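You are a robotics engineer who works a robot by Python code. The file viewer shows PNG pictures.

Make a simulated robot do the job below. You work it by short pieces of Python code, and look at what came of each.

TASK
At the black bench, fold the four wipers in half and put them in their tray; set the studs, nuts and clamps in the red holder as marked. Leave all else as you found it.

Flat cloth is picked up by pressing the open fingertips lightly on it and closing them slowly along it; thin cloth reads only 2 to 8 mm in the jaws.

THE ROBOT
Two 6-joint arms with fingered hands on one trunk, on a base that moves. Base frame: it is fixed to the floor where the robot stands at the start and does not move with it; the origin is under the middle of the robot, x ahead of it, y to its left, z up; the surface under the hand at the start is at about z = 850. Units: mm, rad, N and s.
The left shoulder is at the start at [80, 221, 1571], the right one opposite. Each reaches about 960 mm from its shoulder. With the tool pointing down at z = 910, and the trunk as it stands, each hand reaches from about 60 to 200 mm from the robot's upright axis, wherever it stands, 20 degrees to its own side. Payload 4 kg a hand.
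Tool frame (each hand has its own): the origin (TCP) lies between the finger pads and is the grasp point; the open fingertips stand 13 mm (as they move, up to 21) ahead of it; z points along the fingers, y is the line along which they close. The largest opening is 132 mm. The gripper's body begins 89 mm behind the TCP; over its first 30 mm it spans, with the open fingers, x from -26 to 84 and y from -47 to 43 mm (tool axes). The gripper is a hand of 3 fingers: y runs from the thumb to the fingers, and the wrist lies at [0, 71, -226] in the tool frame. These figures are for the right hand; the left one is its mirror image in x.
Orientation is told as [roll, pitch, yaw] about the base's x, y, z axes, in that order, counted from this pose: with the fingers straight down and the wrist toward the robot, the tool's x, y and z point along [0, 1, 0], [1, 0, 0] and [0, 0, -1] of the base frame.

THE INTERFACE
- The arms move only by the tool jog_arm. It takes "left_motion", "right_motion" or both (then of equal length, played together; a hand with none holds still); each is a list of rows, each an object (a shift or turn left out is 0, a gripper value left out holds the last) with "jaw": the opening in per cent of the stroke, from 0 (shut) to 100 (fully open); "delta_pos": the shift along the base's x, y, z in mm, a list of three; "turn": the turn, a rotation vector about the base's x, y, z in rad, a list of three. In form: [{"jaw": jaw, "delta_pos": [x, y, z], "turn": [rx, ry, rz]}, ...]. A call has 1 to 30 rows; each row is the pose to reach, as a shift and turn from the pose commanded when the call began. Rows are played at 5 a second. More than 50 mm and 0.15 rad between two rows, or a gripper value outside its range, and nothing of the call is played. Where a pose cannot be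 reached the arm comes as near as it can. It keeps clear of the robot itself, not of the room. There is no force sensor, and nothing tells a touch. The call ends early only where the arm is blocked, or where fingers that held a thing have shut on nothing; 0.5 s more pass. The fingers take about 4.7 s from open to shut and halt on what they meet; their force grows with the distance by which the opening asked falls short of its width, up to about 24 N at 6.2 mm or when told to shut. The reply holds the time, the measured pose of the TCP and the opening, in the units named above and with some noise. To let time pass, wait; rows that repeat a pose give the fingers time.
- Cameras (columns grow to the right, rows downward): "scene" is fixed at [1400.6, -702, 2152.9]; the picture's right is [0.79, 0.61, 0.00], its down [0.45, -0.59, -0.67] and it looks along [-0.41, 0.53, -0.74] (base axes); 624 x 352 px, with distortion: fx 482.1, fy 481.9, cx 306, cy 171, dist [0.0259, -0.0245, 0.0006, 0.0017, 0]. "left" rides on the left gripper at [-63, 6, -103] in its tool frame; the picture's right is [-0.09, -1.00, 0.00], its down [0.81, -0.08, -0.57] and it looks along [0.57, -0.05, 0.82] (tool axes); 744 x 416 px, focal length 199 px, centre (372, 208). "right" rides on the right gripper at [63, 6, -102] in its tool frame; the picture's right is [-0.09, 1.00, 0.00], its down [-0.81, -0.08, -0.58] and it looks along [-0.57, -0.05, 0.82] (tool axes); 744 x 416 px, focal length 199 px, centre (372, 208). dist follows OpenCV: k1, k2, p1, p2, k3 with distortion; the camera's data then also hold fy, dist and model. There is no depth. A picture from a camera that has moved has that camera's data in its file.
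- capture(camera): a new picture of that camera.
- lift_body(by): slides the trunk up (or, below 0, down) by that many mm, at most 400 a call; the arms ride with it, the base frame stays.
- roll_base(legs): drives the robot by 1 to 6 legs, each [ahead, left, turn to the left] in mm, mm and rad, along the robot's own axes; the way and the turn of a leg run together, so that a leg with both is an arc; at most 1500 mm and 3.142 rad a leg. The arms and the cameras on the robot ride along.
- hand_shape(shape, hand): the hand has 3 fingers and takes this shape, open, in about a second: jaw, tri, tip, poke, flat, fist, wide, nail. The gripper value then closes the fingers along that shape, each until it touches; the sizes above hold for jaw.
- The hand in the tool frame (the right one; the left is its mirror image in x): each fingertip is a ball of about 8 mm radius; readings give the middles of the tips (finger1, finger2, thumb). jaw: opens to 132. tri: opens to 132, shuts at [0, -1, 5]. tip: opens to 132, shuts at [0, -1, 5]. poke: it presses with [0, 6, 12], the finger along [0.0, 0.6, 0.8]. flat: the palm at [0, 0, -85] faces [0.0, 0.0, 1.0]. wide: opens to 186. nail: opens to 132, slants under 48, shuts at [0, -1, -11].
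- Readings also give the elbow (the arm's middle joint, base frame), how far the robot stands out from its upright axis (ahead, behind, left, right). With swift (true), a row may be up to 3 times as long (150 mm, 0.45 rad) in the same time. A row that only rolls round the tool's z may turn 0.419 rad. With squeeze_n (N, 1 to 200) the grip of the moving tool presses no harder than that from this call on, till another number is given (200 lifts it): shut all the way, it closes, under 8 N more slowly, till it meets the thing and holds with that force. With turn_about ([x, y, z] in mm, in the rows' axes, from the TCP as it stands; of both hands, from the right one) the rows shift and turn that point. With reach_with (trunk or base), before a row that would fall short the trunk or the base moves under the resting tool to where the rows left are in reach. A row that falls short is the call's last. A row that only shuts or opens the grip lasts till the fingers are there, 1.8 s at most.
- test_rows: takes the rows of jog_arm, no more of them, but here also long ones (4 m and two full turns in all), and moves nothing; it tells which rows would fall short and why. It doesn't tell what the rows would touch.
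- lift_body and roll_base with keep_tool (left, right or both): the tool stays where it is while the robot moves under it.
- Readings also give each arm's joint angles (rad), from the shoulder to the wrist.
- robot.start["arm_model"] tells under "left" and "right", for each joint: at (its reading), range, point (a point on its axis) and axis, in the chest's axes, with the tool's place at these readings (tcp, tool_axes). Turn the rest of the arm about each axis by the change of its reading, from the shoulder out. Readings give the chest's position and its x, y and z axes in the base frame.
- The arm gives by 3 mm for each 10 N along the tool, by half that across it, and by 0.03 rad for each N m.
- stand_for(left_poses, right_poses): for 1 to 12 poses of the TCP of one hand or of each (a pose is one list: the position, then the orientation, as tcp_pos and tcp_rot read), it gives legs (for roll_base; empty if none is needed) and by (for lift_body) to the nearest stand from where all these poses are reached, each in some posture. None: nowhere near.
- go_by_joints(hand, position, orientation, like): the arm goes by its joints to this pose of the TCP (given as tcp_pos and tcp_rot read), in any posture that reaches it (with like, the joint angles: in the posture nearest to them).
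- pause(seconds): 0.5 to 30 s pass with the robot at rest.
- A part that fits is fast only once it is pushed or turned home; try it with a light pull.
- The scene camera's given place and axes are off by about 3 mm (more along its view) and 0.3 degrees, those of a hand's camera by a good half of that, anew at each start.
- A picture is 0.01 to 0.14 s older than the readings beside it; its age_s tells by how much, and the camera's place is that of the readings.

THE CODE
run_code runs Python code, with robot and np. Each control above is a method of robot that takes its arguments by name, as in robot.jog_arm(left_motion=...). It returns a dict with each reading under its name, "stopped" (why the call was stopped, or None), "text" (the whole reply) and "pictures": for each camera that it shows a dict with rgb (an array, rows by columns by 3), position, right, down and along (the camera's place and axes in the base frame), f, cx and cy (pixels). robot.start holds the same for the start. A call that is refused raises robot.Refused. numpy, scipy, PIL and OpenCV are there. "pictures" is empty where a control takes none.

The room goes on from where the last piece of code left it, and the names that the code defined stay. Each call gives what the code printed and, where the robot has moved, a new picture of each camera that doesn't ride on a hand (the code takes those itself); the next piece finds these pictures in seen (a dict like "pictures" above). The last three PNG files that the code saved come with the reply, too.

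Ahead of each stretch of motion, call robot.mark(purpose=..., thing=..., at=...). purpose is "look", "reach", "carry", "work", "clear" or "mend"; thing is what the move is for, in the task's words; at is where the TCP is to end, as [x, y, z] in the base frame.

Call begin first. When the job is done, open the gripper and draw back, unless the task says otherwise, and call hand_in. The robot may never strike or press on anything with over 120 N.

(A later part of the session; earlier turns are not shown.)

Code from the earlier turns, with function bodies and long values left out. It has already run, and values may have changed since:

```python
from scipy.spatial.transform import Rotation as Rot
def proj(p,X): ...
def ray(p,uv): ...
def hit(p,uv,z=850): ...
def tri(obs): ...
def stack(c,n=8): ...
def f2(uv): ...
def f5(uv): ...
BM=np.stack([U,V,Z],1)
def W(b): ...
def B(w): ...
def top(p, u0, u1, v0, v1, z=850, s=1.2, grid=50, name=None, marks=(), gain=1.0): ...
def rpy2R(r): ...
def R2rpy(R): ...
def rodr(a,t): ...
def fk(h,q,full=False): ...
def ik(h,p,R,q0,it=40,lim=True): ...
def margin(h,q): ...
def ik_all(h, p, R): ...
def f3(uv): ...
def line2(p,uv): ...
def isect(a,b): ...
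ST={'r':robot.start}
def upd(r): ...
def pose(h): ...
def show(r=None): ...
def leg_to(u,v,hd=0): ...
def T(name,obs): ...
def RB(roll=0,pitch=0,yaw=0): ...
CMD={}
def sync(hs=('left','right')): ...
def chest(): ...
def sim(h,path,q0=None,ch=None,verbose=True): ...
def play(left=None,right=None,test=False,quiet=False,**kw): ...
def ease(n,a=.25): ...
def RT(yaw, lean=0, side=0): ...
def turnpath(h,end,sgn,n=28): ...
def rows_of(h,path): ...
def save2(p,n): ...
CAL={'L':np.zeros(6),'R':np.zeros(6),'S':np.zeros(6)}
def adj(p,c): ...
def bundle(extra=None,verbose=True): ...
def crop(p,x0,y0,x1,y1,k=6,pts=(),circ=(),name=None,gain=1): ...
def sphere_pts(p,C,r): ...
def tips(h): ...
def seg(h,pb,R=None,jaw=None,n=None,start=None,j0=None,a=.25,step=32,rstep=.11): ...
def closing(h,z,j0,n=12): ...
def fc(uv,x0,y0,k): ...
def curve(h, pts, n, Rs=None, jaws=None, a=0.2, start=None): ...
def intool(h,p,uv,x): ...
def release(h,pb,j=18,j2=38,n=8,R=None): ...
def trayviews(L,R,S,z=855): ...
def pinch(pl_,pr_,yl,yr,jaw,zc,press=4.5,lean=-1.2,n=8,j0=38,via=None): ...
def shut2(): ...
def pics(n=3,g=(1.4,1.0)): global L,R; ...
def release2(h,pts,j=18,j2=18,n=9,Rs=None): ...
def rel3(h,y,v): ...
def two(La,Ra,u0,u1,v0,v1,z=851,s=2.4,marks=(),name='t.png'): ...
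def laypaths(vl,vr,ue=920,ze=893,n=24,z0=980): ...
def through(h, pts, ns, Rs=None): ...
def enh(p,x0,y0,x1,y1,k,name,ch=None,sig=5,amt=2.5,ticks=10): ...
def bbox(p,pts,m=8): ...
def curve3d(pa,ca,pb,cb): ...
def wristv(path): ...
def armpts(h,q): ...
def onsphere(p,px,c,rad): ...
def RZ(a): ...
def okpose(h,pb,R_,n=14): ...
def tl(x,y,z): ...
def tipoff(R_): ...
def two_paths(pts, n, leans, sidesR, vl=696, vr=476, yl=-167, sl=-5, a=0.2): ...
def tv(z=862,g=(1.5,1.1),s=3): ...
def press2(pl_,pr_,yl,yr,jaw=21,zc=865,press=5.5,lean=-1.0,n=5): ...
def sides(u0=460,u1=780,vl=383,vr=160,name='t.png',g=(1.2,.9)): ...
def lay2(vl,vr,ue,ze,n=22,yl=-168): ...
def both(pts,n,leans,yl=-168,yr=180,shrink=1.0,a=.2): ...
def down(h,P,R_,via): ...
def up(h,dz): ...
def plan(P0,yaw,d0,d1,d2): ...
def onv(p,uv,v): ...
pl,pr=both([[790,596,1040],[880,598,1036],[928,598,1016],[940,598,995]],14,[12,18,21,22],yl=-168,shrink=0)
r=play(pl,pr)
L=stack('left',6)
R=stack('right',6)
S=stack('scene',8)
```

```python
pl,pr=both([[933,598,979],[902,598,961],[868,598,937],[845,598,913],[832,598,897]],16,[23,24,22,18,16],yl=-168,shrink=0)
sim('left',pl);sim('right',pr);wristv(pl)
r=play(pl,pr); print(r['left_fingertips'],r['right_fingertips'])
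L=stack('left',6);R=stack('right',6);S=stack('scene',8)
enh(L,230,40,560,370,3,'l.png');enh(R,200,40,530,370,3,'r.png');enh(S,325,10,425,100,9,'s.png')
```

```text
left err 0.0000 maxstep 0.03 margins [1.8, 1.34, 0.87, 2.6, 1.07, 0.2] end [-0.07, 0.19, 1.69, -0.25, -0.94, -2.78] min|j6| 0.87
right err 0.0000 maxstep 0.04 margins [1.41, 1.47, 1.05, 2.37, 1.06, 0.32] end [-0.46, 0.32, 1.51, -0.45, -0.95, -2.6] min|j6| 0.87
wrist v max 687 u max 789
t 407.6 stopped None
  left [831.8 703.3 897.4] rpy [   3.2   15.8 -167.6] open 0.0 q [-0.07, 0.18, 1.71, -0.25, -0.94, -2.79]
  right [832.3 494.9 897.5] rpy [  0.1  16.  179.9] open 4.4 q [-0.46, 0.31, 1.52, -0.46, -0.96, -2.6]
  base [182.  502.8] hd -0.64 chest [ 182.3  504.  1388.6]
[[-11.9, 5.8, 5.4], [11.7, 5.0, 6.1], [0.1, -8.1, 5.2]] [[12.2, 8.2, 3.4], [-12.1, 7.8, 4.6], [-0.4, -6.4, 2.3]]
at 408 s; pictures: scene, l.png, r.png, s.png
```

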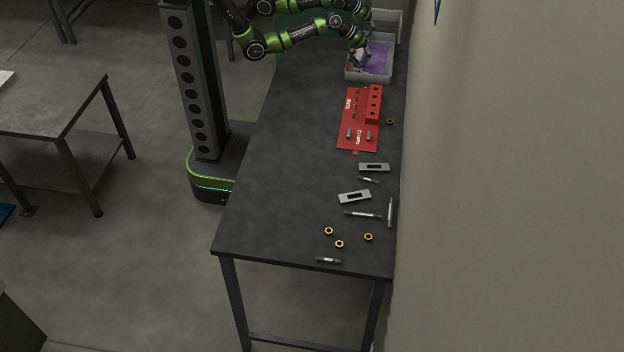

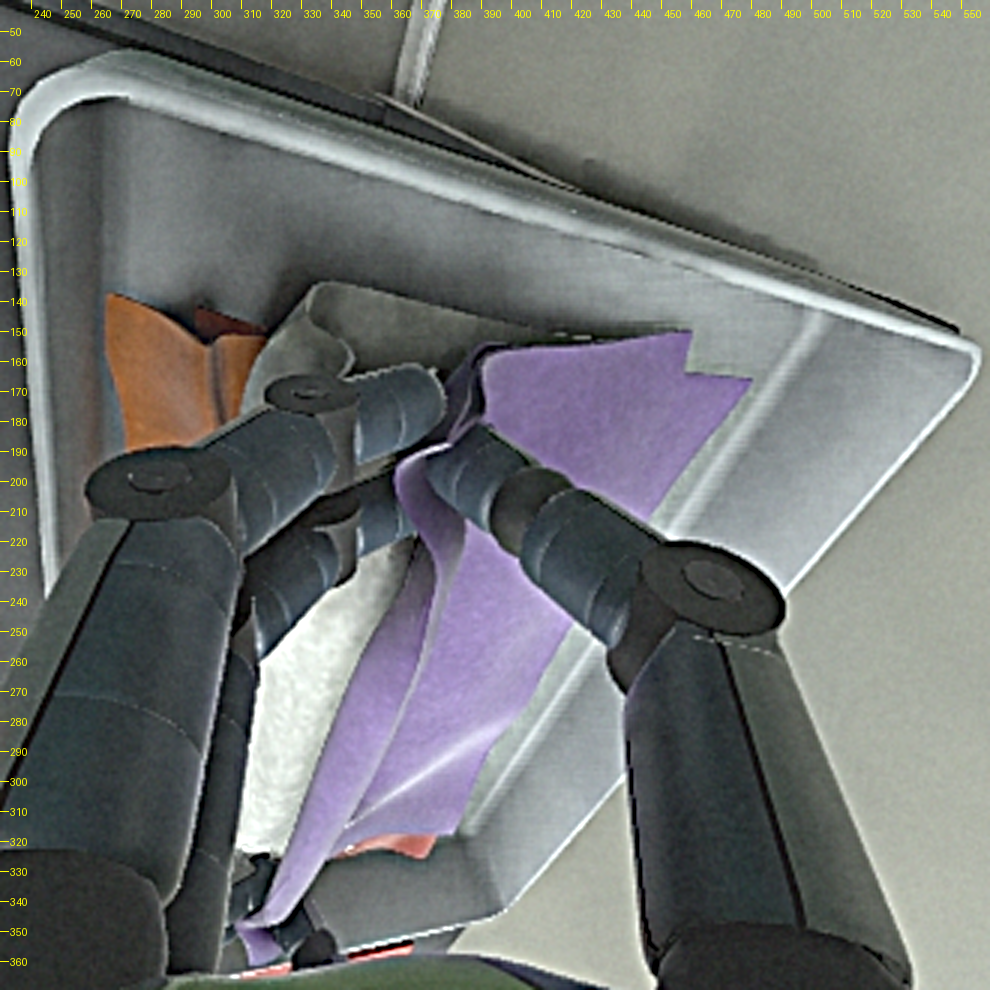

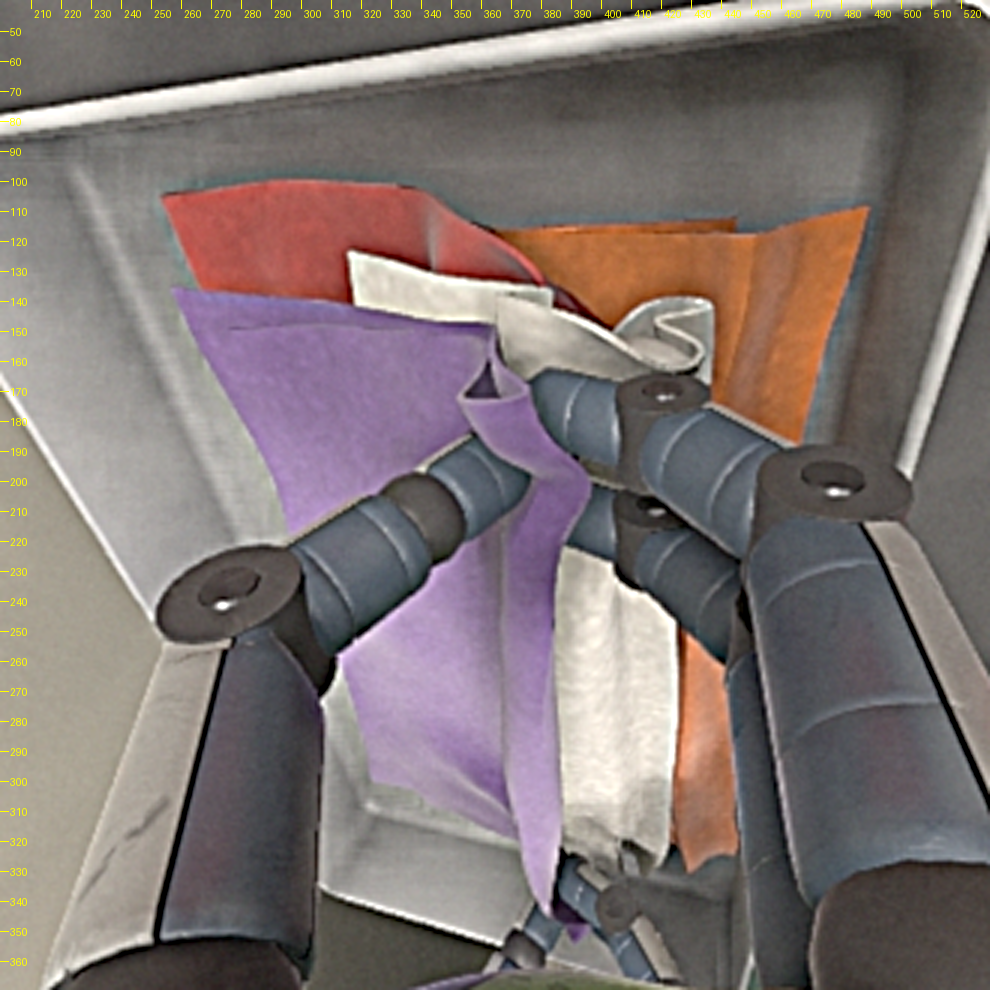

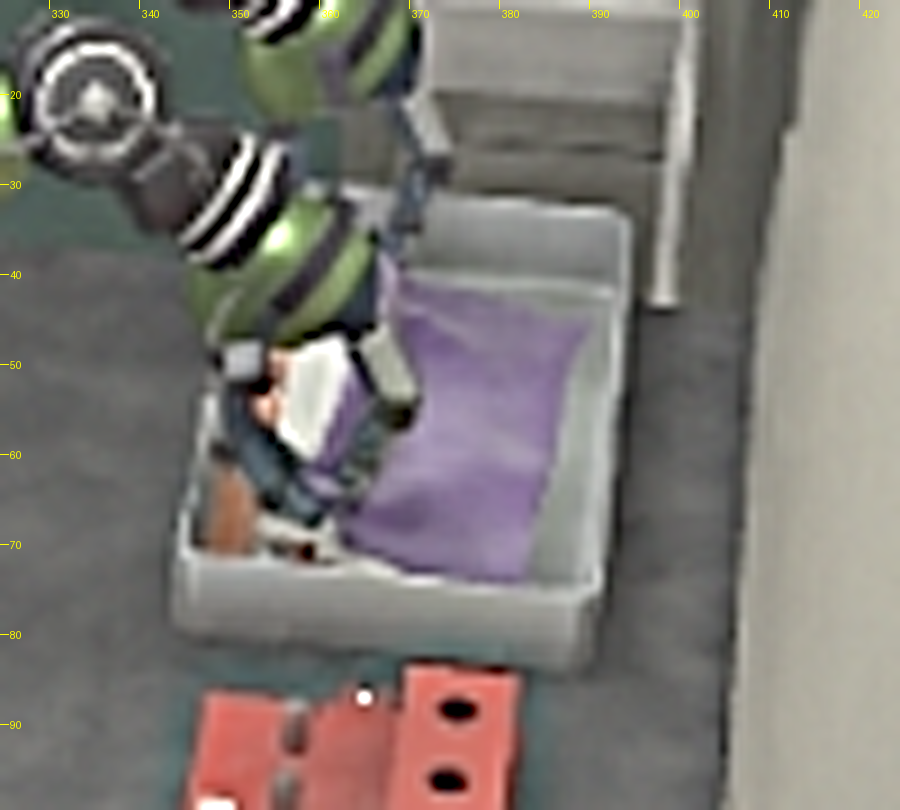

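```python
def rel(h,v,yaw):
    a=[(*CMD[h],15)]
    a+=curve(h,[[824,v,903],[813,v,911],[803,v,921],[795,v,945],[790,v,1005]],11,Rs=[RT(yaw,l) for l in (15,13,11,8,3)],jaws=[15,15,15,15,20,26])
    return a
pl=rel('left',702,-168);pr=rel('right',494.5,180)
sim('left',pl);sim('right',pr);wristv(pl)
robot.mark(purpose='clear',thing='purple wiper',at=pl[-1][0].tolist())
r=play(pl,pr,squeeze_n=200)
pics(6);tv(878)
```

```text
left err 0.0000 maxstep 0.07 margins [1.8, 1.33, 0.66, 2.61, 0.5, 0.09] end [-0.07, 0.33, 1.9, -0.19, -1.5, -2.91] min|j6| 0.93
right err 0.0000 maxstep 0.06 margins [1.4, 1.46, 0.85, 2.41, 0.54, 0.22] end [-0.45, 0.45, 1.72, -0.3, -1.47, -2.78] min|j6| 0.95
wrist v max 687 u max 709
t 411.1 stopped None
  left [ 789.7  703.2 1005.4] rpy [   0.8    3.  -168. ] open 34.7 q [-0.07, 0.32, 1.92, -0.18, -1.51, -2.91]
  right [ 790.1  496.1 1005.1] rpy [  -0.2    3.  -180. ] open 33.7 q [-0.46, 0.44, 1.74, -0.3, -1.48, -2.78]
  base [182.  502.8] hd -0.64 chest [ 182.7  504.1 1388.6]
at 411 s; pictures: scene, l.png, r.png, t.png
```

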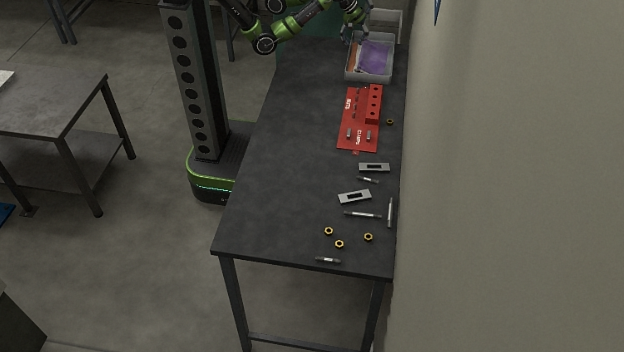

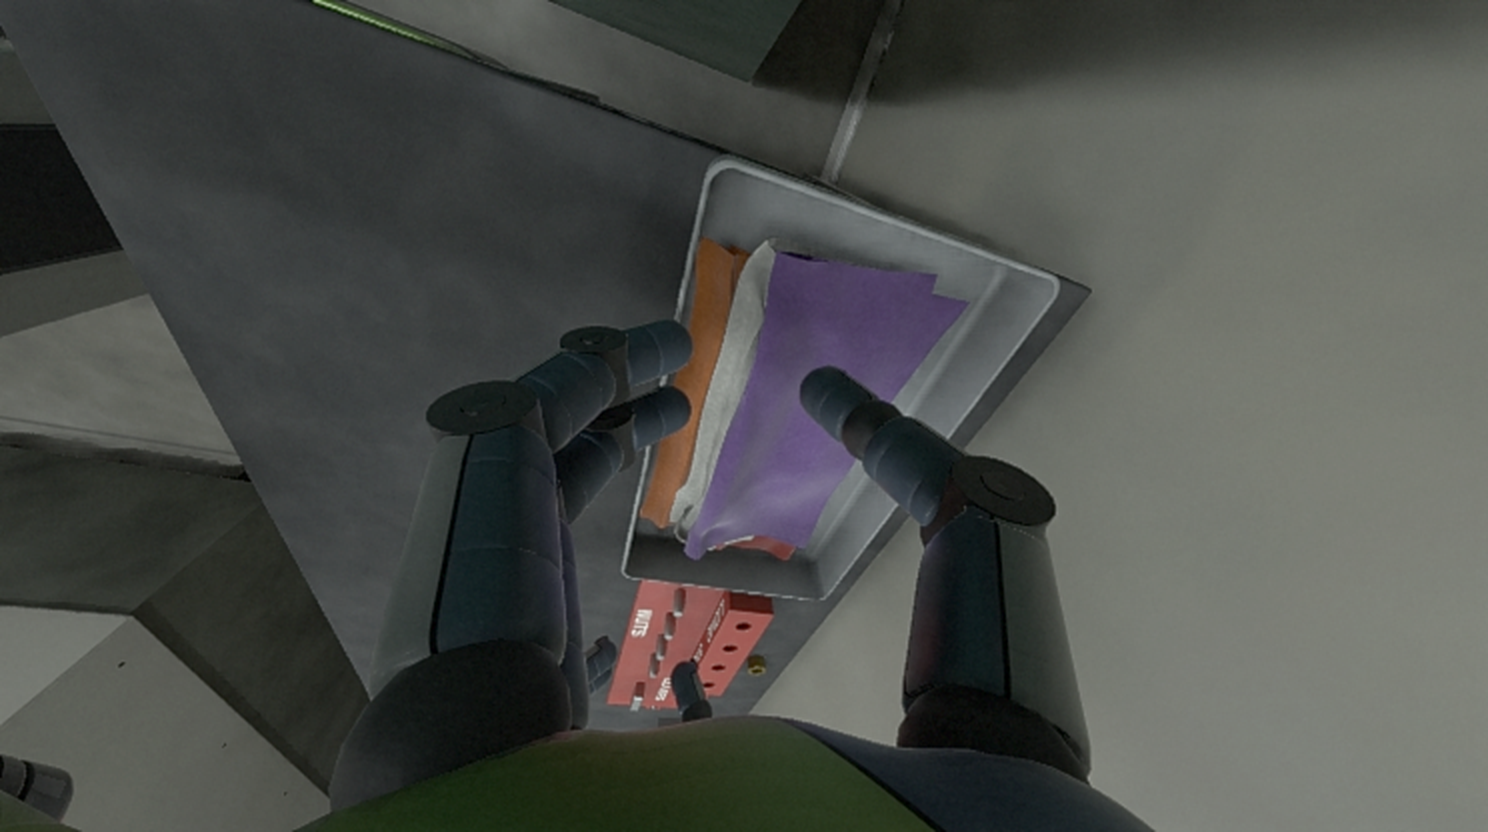

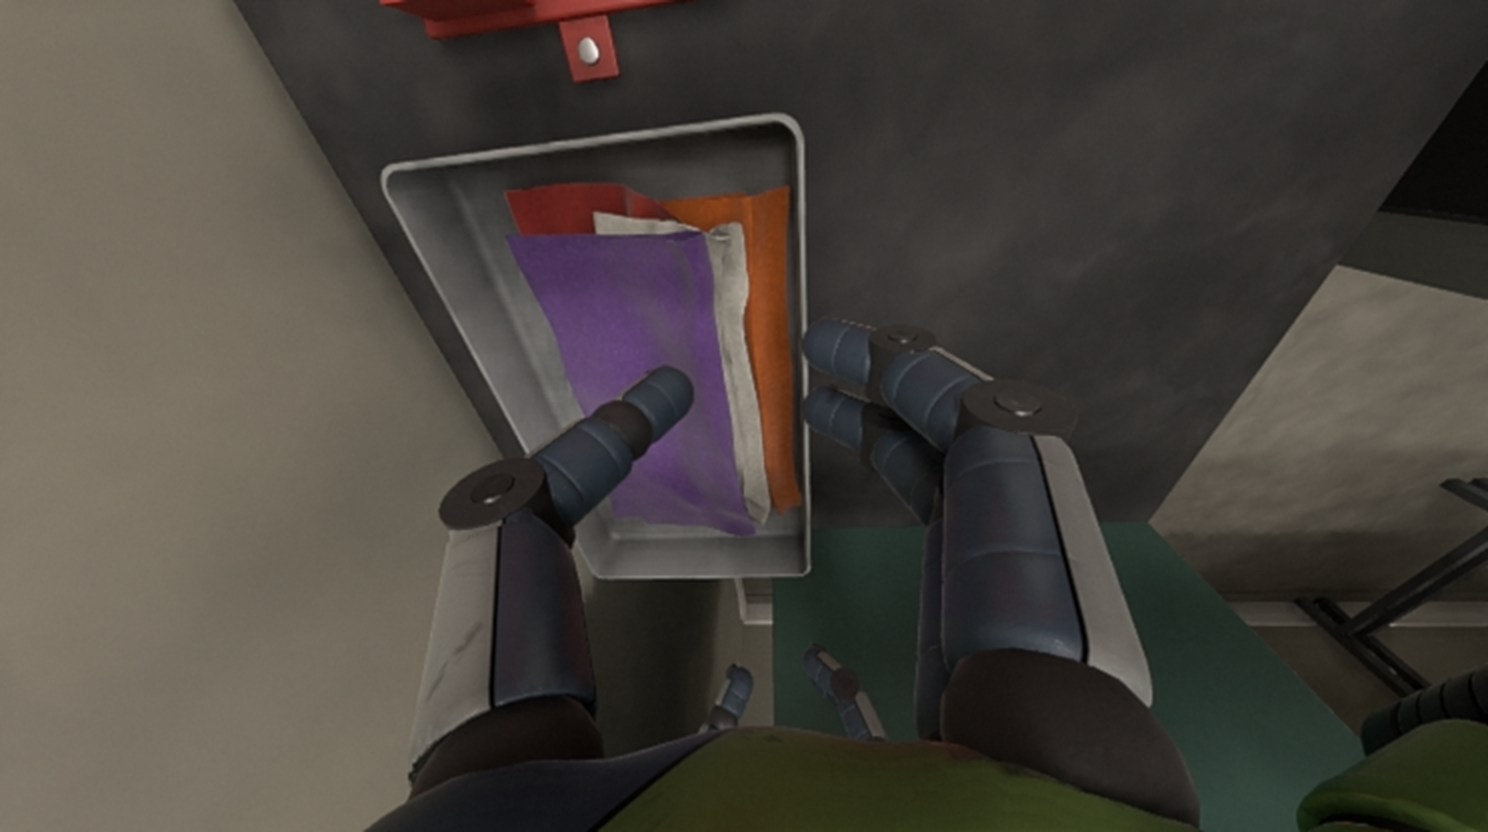

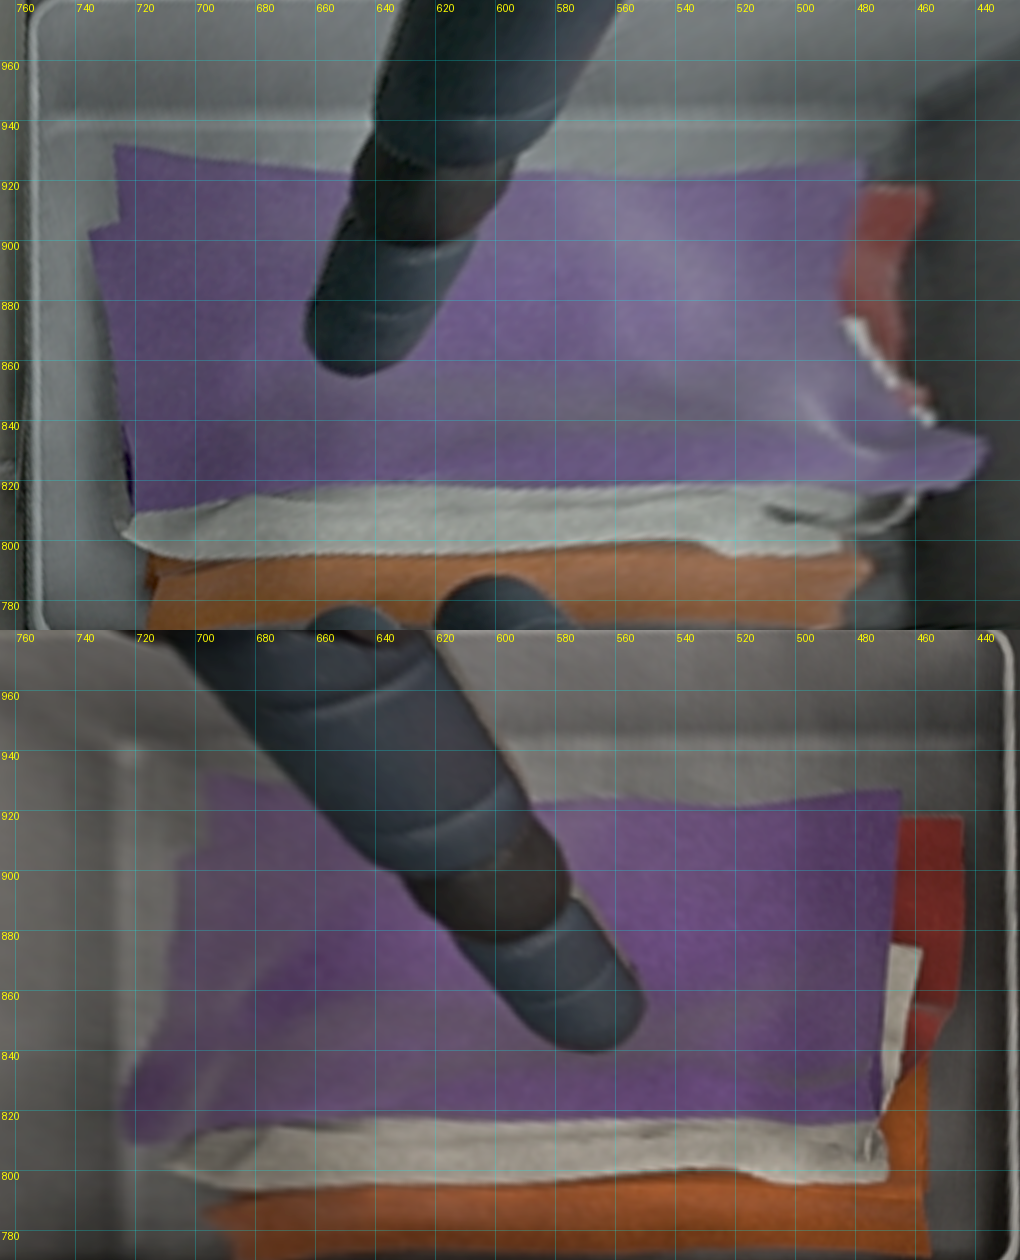

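```python
L=stack('left',12);R=stack('right',12);La,Ra=adj(L,CAL['L']),adj(R,CAL['R'])
L11,R11=L,R
enh(L,330,100,500,290,6,'l.png',sig=3);enh(R,240,80,410,290,6,'r.png',sig=3)
```

```text
at 411 s; pictures: l.png, r.png
```

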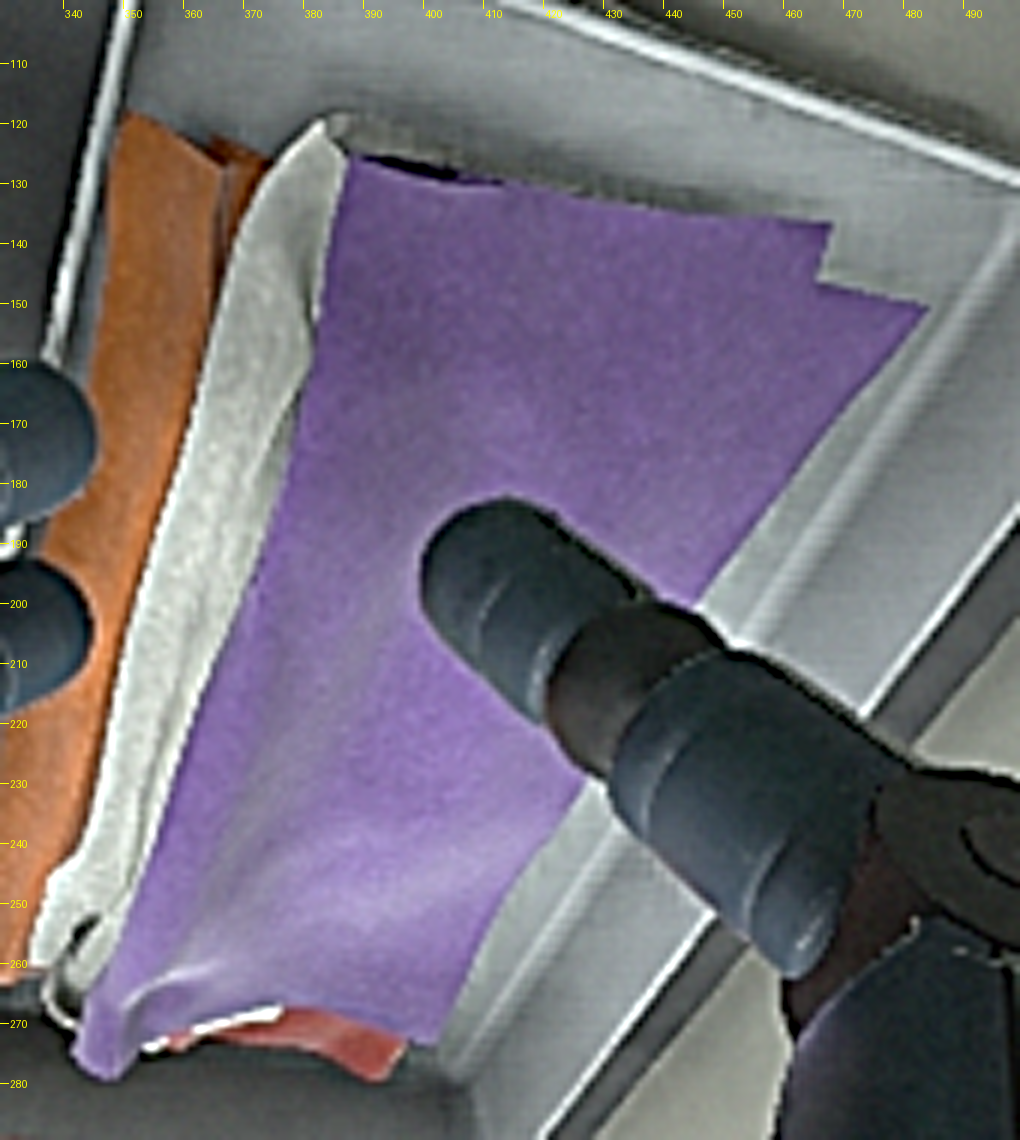

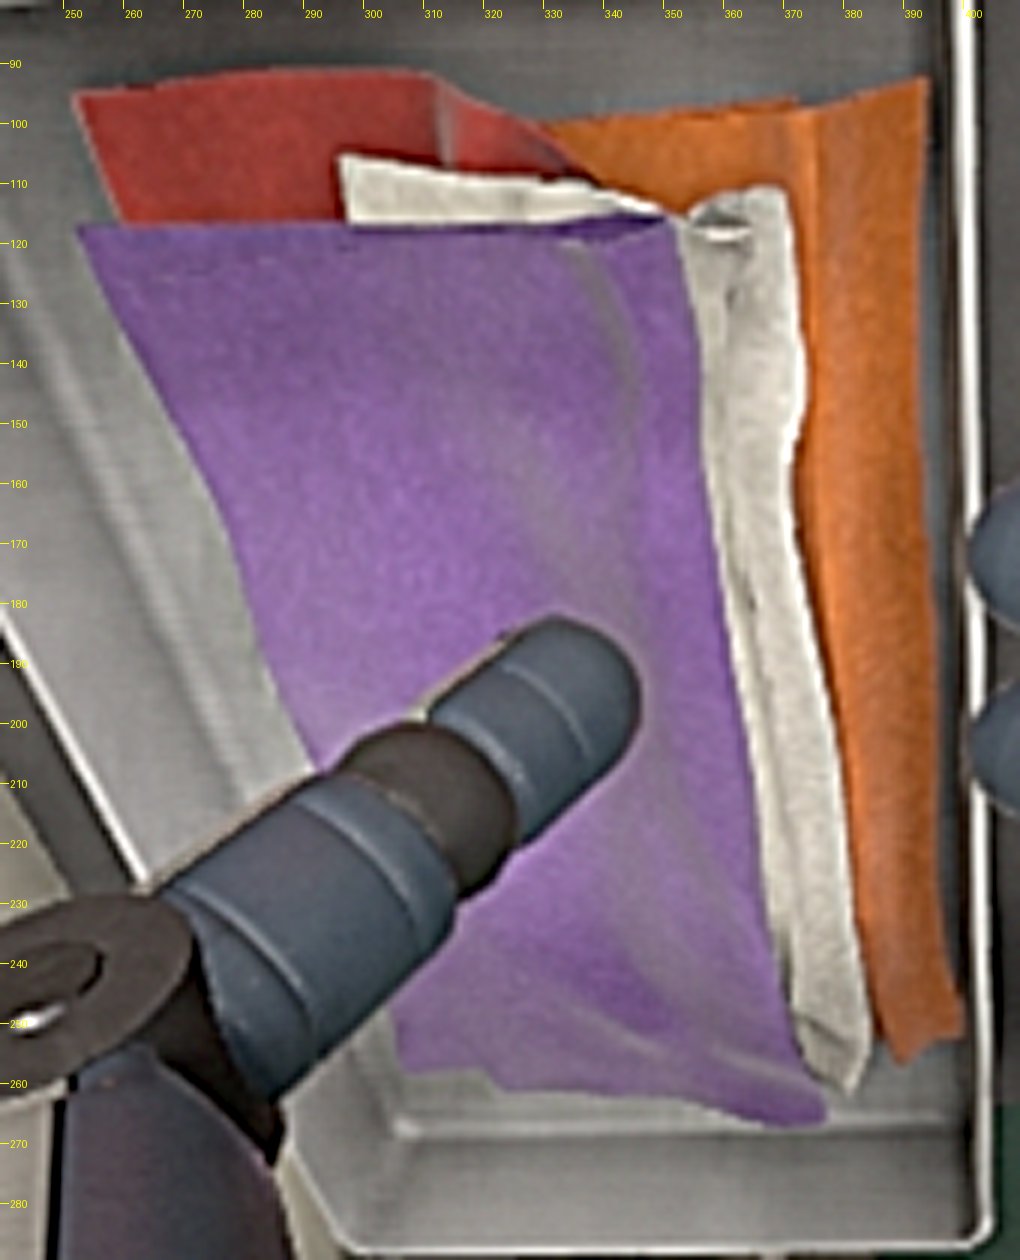

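```python
a=T('top left',[(La,(468.3,136.7)),(Ra,(322,261.3))]);b=T('low left',[(La,(484.5,150.5)),(Ra,(305.5,258))])
print(np.linalg.norm(a-b))
T('low right',[(La,(402,273.5)),(Ra,(252.3,117))])
T('fold left',[(La,(387.5,125.5)),(Ra,(377.5,265))])
T('fold right',[(La,(342,276)),(Ra,(351,116))])
T('hump right',[(La,(349,279)),(Ra,(334,120))])
print(B(hit(Ra,(266,126),866)))
import pprint; am=robot.start['arm_model']; pprint.pprint(am)
```

```text
top left [918.5 732.9 854.3] [[0.8, 0.3], [0.5, -0.2]]
low left [950.2 723.4 853.7] [[0.4, 0.2], [0.3, -0.1]]
33.1409251394726
low right [933.2 465.7 868.2] [[-0.2, -0.1], [-0.4, 0.1]]
fold left [808.6 720.  876.4] [[-0.3, -0.1], [-0.2, 0.0]]
fold right [814.3 469.3 895.8] [[-0.1, -0.0], [-0.2, 0.0]]
hump right [828.6 470.5 901. ] [[1.0, 0.4], [1.9, -0.3]]
[921.9 476.9 866. ]
{'left': {'at': [0.2131, 0.67544, 0.0, 0.65031, -0.15219, -2.00538, -0.22829],
          'axis': [[-0.0035, -0.0007, 1.0],
                   [0.2115, -0.9774, 0.0],
                   [0.0, 0.0, 0.0],
                   [0.2115, -0.9774, 0.0],
                   [-0.949, -0.2054, 0.2392],
                   [0.1736, -0.9738, -0.1472],
                   [0.6382, -0.0026, 0.7698]],
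          'point': [[74.2, 219.6, 104.2],
                    [74.5, 219.7, 0.6],
                    [143.6, 234.6, -87.0],
                    [333.6, 275.7, -267.4],
                    [428.6, 296.3, -330.5],
                    [649.3, 344.0, -386.1],
                    [604.6, 344.2, -440.0]],
          'range': [[-1.8675, 1.8675],
                    [-1.15192, 2.16421],
                    [0.0, 0.0],
                    [0.03491, 2.56563],
                    [-2.86234, 2.86234],
                    [-2.00713, 2.00713],
                    [-3.00197, 3.00197]],
          'slides': [False, False, False, False, False, False, False],
          'tcp': [579.9, 344.7, -612.1],
          'tool_axes': [[0.0006, 1.0, 0.0028],
                        [1.0, -0.0006, 0.0059],
                        [0.0059, 0.0028, -1.0]]},
 'right': {'at': [-0.23544, 0.65066, 0.0, 0.69307, 0.17331, -2.02004, 0.25377],
           'axis': [[0.0035, 0.0007, -1.0],
                    [0.2334, -0.9724, 0.0001],
                    [0.0, 0.0, 0.0],
                    [0.2334, -0.9724, 0.0001],
                    [0.9482, 0.2275, -0.2216],
                    [0.1927, -0.9668, -0.168],
                    [-0.6392, 0.0062, -0.769]],
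           'point': [[74.2, -222.1, 103.8],
                     [74.5, -222.0, 0.2],
                     [141.1, -206.0, -89.0],
                     [325.7, -161.7, -274.2],
                     [421.3, -138.8, -335.5],
                     [641.8, -85.9, -387.0],
                     [597.1, -85.4, -440.9]],
           'range': [[-1.8675, 1.8675],
                     [-1.15192, 2.16421],
                     [0.0, 0.0],
                     [0.03491, 2.56563],
                     [-2.86234, 2.86234],
                     [-2.00713, 2.00713],
                     [-3.00197, 3.00197]],
           'slides': [False, False, False, False, False, False, False],
           'tcp': [572.2, -84.1, -613.0],
           'tool_axes': [[0.0003, 1.0, 0.0078],
                         [1.0, -0.0004, 0.0046],
                         [0.0046, 0.0078, -1.0]]}}
at 411 s; pictures: none, as the robot has not moved
```

```python
pl=curve('left',[[850,704,945],[879,704,900],[882,704,884]],11,Rs=[RT(-170,3)]*3,jaws=[26,8,3,3])
pl+=[(W([884,704,881]),RT(-170,3),3),(W([890,703.7,879.5]),RT(-170,3),3),(W([897,703.4,877.5]),RT(-170,3),3)]
sim('left',pl);wristv(pl)
robot.mark(purpose='work',thing='even the fold of the purple wiper',at=W([912,703,873]).tolist())
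r=play(pl,None); print(r['left_fingertips'])
L=stack('left',8);R=stack('right',8);La,Ra=adj(L,CAL['L']),adj(R,CAL['R'])
enh(L,250,70,520,300,4,'l.png',sig=3);enh(R,240,80,410,290,5,'r.png',sig=3)
```

```text
left err 0.0001 maxstep 0.07 margins [1.8, 1.49, 0.69, 2.68, 0.52, 0.09] end [-0.05, 0.5, 1.24, -0.18, -1.01, -2.87] min|j6| 1.01
wrist v max 692 u max 815
t 414.3 stopped None
  left [896.6 704.3 878.2] rpy [   0.7    2.9 -170. ] open 4.1 q [-0.04, 0.48, 1.28, -0.17, -1.03, -2.87]
  right [ 790.2  496.  1004.9] rpy [  -0.2    3.  -180. ] open 33.7 q [-0.46, 0.44, 1.74, -0.3, -1.48, -2.78]
  base [182.  502.8] hd -0.64 chest [ 183.1  504.1 1388.6]
[[-12.4, 10.0, 5.4], [12.0, 9.2, 5.1], [0.1, -11.5, 3.5]]
at 414 s; pictures: scene, l.png, r.png
```

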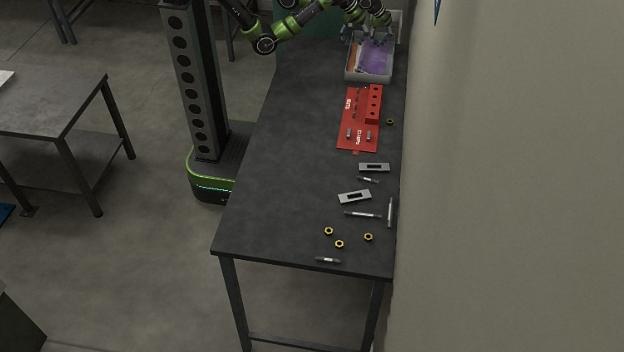

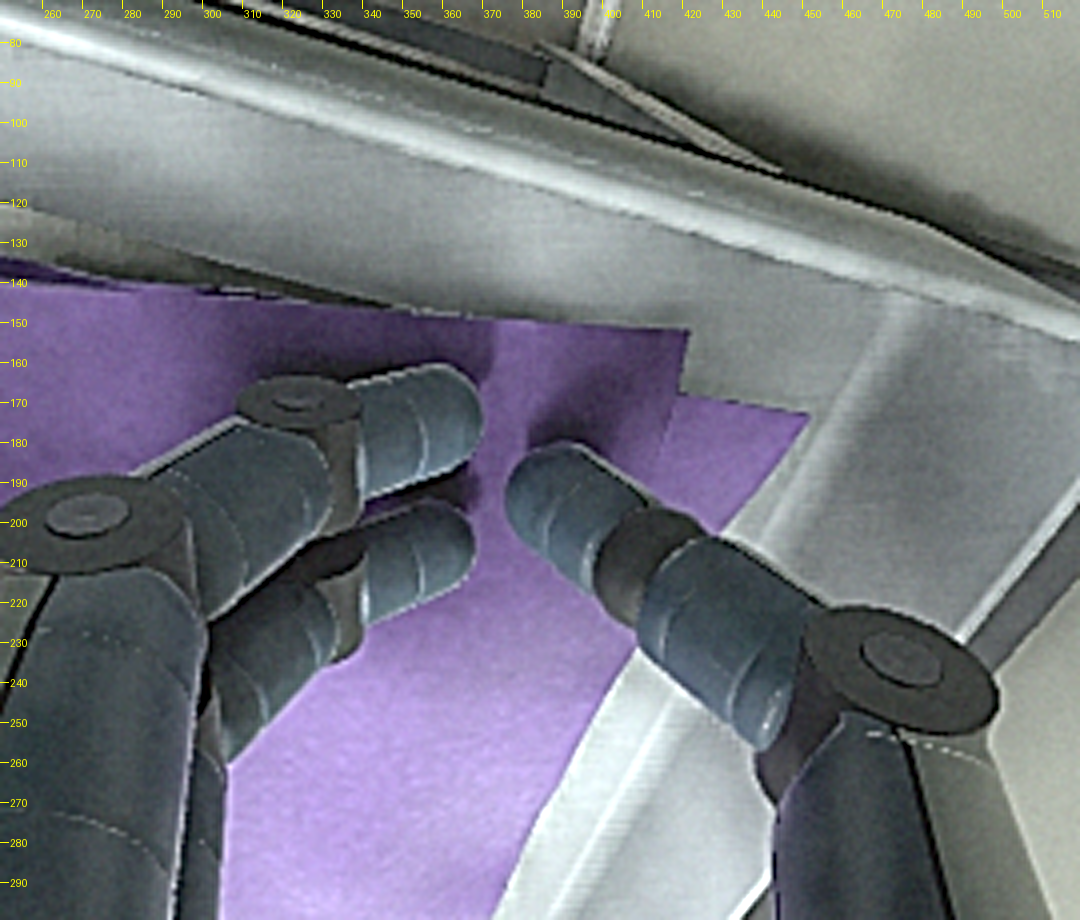

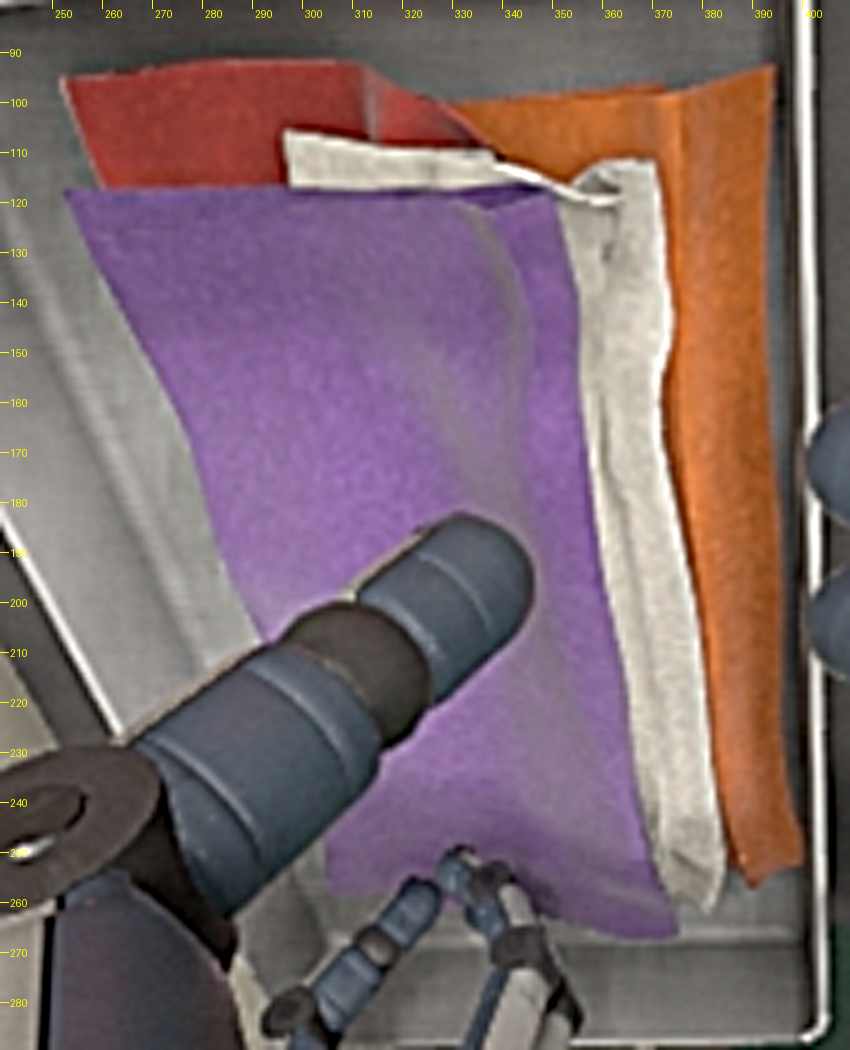

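```python
print(B(hit(La,(421.7,152),854)),B(hit(La,(451.7,172.7),853.7)))
enh(R,300,235,390,290,12,'r.png',sig=3)
```

```text
[923.6 731.3 854. ] [950.8 722.6 853.7]
at 414 s; pictures: r.png
```

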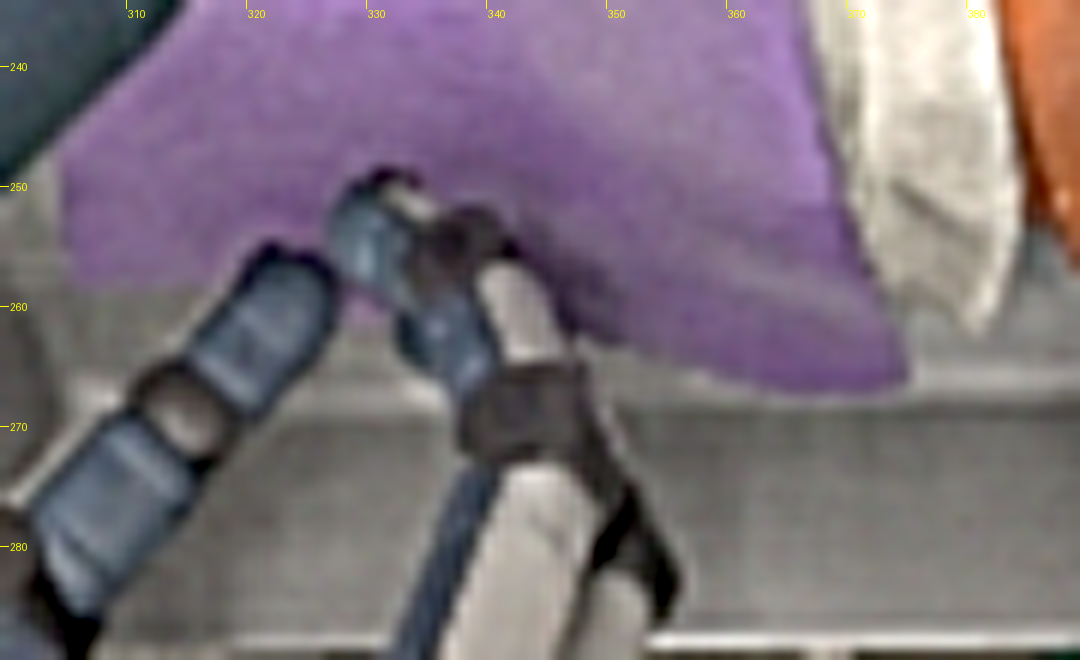

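```python
pl=through('left',[[904,703,876],[916,702,874]],[2,4],Rs=[RT(-170,7),RT(-170,12)])
sim('left',pl)
r=play(pl,None); print(r['left_fingertips'])
L=stack('left',8);R=stack('right',8);La,Ra=adj(L,CAL['L']),adj(R,CAL['R'])
enh(L,200,70,470,300,4,'l.png',sig=3);enh(R,240,80,410,290,5,'r.png',sig=3)
```

```text
left err 0.0000 maxstep 0.05 margins [1.82, 1.6, 1.22, 2.65, 1.03, 0.14] end [-0.05, 0.45, 1.27, -0.22, -0.83, -2.82] min|j6| 0.83
t 415.9 stopped None
  left [915.8 702.8 876.4] rpy [   2.2   11.9 -169.8] open 4.1 q [-0.05, 0.44, 1.3, -0.21, -0.85, -2.83]
  right [ 789.8  495.9 1005. ] rpy [  -0.2    3.  -180. ] open 33.7 q [-0.46, 0.44, 1.74, -0.3, -1.48, -2.78]
  base [182.  502.8] hd -0.64 chest [ 182.2  504.  1388.7]
[[-12.4, 10.0, 5.4], [12.0, 9.2, 5.1], [0.1, -11.5, 3.5]]
at 416 s; pictures: scene, l.png, r.png
```

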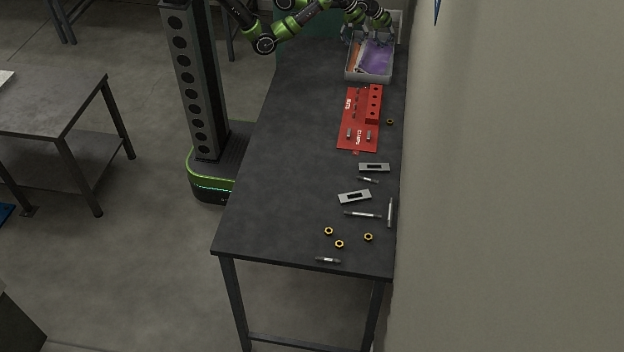

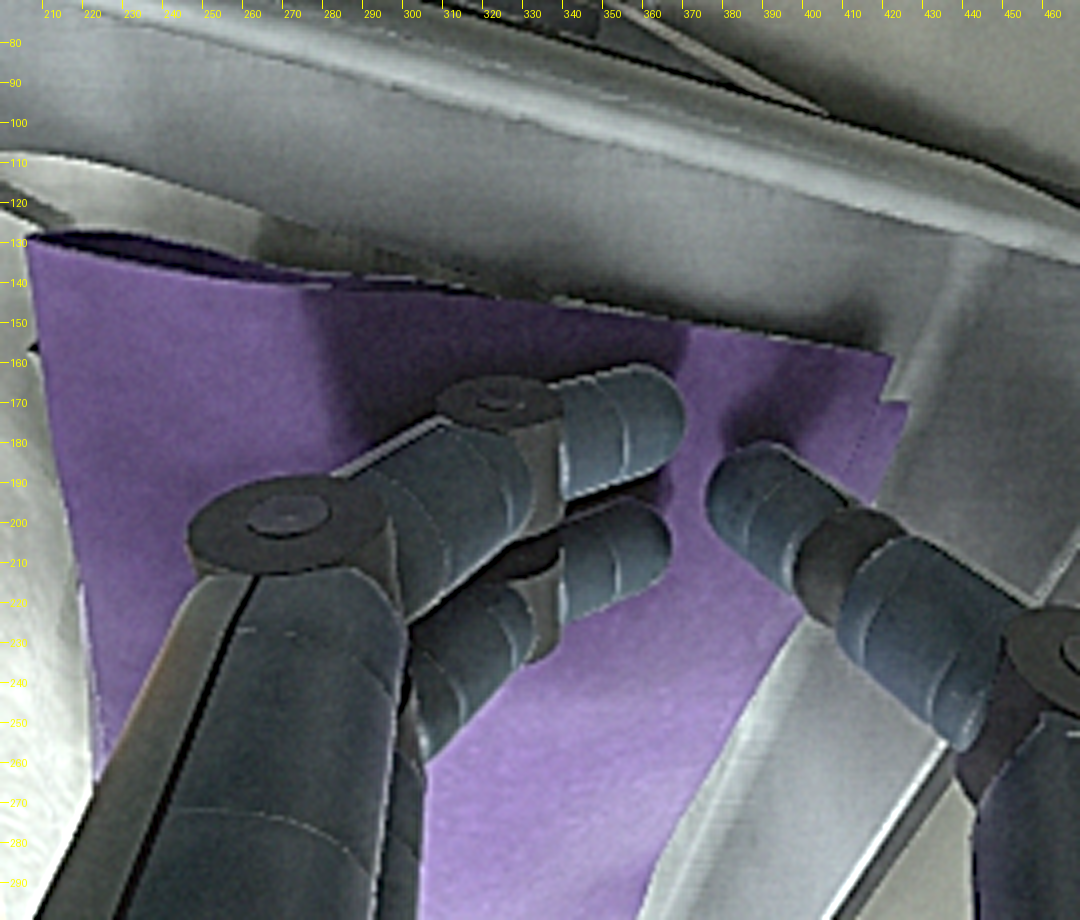

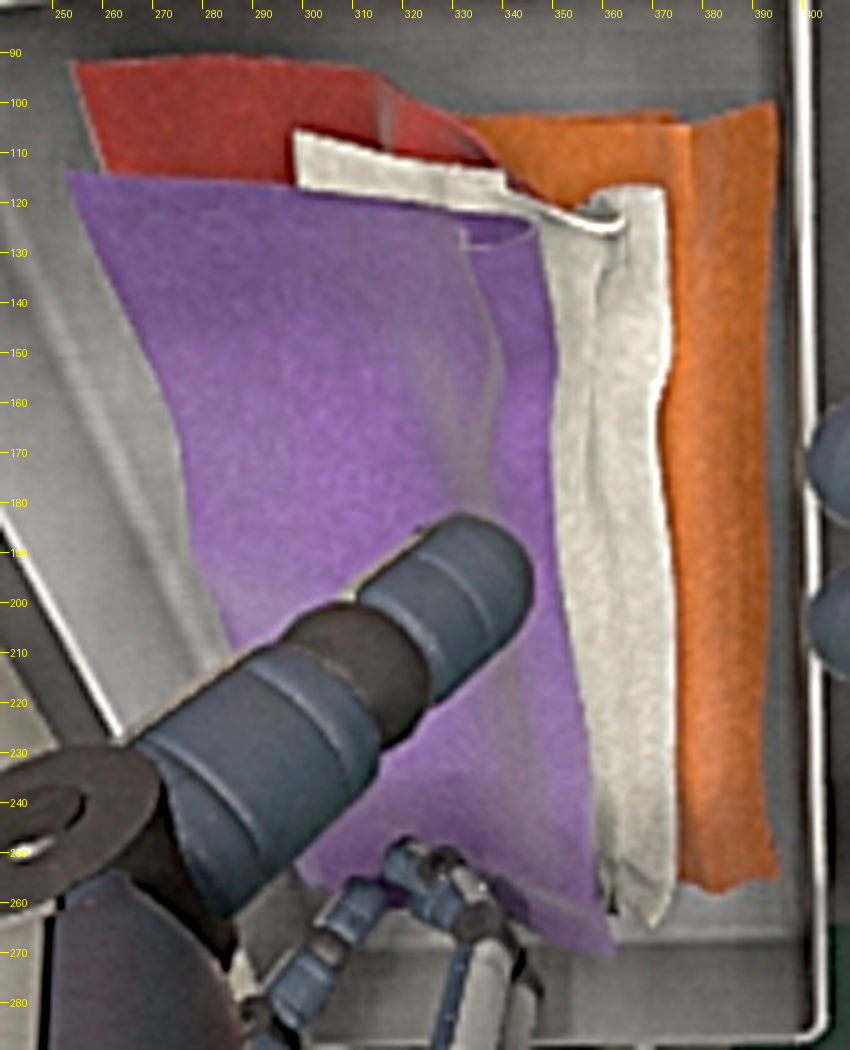

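```python
print(B(hit(La,(422.5,158),856)),B(hit(La,(426.5,170),856)))
def chest_at(u,v,z=1388.6,hd=0): return W([u+1.5,v,z]),BM@Rot.from_euler('z',hd,degrees=True).as_matrix()
def sols(h,pb,R_,ch):
    c,A=ch; return ik_all(h,A.T@(W(pb)-c),A.T@R_)
def RH(h,az,pitch=0):
    # horizontal hand, camera up, fingers pointing az deg left of +u
    z=np.array([np.cos(np.radians(az)),np.sin(np.radians(az)),0]); x=np.array([0,0,1.])*(1 if h=='right' else -1)
    return BM@np.stack([x,np.cross(z,x),z],1)
def rep(name,h,pb,R_,ch):
    s=sols(h,pb,R_,ch); print('%-14s %s'%(name,h[0]),' | '.join('%s m%.2f'%(np.round(q,2).tolist(),margin(h,q).min()) for q in s) or '--')
for vb,zc in((0,1388.6),(-30,1300),(60,1250)):
    ch=chest_at(178,vb,zc); print('base v',vb,'chest',zc)
    for h in('right','left'):
        y=-90 if h=='right' else 90
        for n_,p in(('short1',(932,-128,863)),('short2',(841,-478,863)),('long1',(920,-283,863))):
            rep(n_,h,p,RT(y),ch)
        for v in(190,345):
            for az in(0,30 if h=='right' else -30): rep('hole%d az%d'%(v,az),h,(906,v,930),RH(h,az),ch)
```

```text
[949.5 725.7 856. ] [956.4 717.8 856. ]
base v 0 chest 1388.6
short1         r --
short2         r --
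long1          r --
hole190 az0    r [-0.68, 0.63, 0.5, -0.05, 0.44, 1.62] m0.47
hole190 az30   r [-0.45, 0.63, 0.5, -1.16, 0.86, 2.55] m0.45 | [-0.45, 0.63, 0.5, 1.98, -0.86, -0.59] m0.47
hole345 az0    r --
hole345 az30   r --
short1         l --
short2         l --
long1          l --
hole190 az0    l [0.1, 0.16, 1.24, -1.41, 0.81, 2.91] m0.10 | [0.1, 0.16, 1.24, 1.74, -0.81, -0.24] m1.13
hole190 az-30  l [0.29, 0.45, 0.82, -1.55, 1.51, 2.84] m0.16 | [0.29, 0.45, 0.82, 1.59, -1.51, -0.3] m0.50
hole345 az0    l [0.43, 0.29, 1.07, -1.47, 1.14, 2.9] m0.10 | [0.43, 0.29, 1.06, 1.67, -1.14, -0.24] m0.87
hole345 az-30  l --
base v -30 chest 1300
short1         r [-0.08, 1.02, 0.52, -2.44, 1.5, -1.53] m0.42 | [-0.08, 1.02, 0.52, 0.7, -1.5, 1.61] m0.49
short2         r [0.47, 0.88, 0.79, -2.48, 1.95, -1.87] m0.06 | [0.47, 0.88, 0.79, 0.66, -1.95, 1.27] m0.06
long1          r [0.15, 0.97, 0.62, -2.45, 1.68, -1.68] m0.32 | [0.15, 0.97, 0.62, 0.69, -1.68, 1.47] m0.32
hole190 az0    r [-0.72, 0.55, 0.92, 0.2, 0.1, 1.37] m0.89
hole190 az30   r [-0.5, 0.53, 0.96, 1.66, -0.73, -0.12] m0.92
hole345 az0    r --
hole345 az30   r --
short1         l --
short2         l --
long1          l --
hole190 az0    l [0.16, 0.13, 1.53, 1.49, -0.87, 0.13] m1.03
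hole190 az-30  l [0.34, 0.39, 1.17, 1.57, -1.56, -0.0] m0.44
hole345 az0    l [0.49, 0.27, 1.35, 1.55, -1.19, 0.06] m0.82
hole345 az-30  l [0.59, 0.67, 0.71, -1.62, 1.81, 2.95] m0.05 | [0.59, 0.67, 0.71, 1.52, -1.81, -0.19] m0.20
base v 60 chest 1250
short1         r [0.05, 0.99, 0.72, -2.44, 1.71, -1.52] m0.29 | [0.05, 0.99, 0.72, 0.7, -1.71, 1.62] m0.29
short2         r --
long1          r [0.28, 1.08, 0.53, -2.46, 1.79, -1.76] m0.22 | [0.28, 1.08, 0.53, 0.68, -1.79, 1.39] m0.22
hole190 az0    r [-0.58, 0.36, 1.37, -2.52, 0.2, -2.18] m0.34 | [-0.58, 0.36, 1.37, 0.62, -0.2, 0.96] m1.19
hole190 az30   r [-0.35, 0.39, 1.32, -1.69, 0.88, -2.95] m0.05 | [-0.35, 0.39, 1.32, 1.45, -0.88, 0.19] m1.12
hole345 az0    r [-0.8, 0.7, 0.81, 1.04, 0.12, 0.54] m0.77 | [-0.8, 0.7, 0.81, -2.1, -0.12, -2.61] m0.40
hole345 az30   r [-0.6, 0.63, 0.93, 1.58, -0.63, -0.01] m0.90
short1         l --
short2         l --
long1          l --
hole190 az0    l [-0.05, 0.13, 1.69, -1.88, 0.69, -2.75] m0.25 | [-0.05, 0.13, 1.69, 1.26, -0.69, 0.39] m0.88
hole190 az-30  l [0.17, 0.32, 1.42, -1.6, 1.39, -2.96] m0.04 | [0.17, 0.32, 1.42, 1.54, -1.39, 0.18] m0.61
hole345 az0    l [0.31, 0.18, 1.62, -1.71, 1.02, -2.87] m0.13 | [0.31, 0.18, 1.62, 1.43, -1.02, 0.27] m0.95
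hole345 az-30  l [0.45, 0.46, 1.2, 1.58, -1.67, 0.1] m0.33
at 416 s; pictures: none, as the robot has not moved
```

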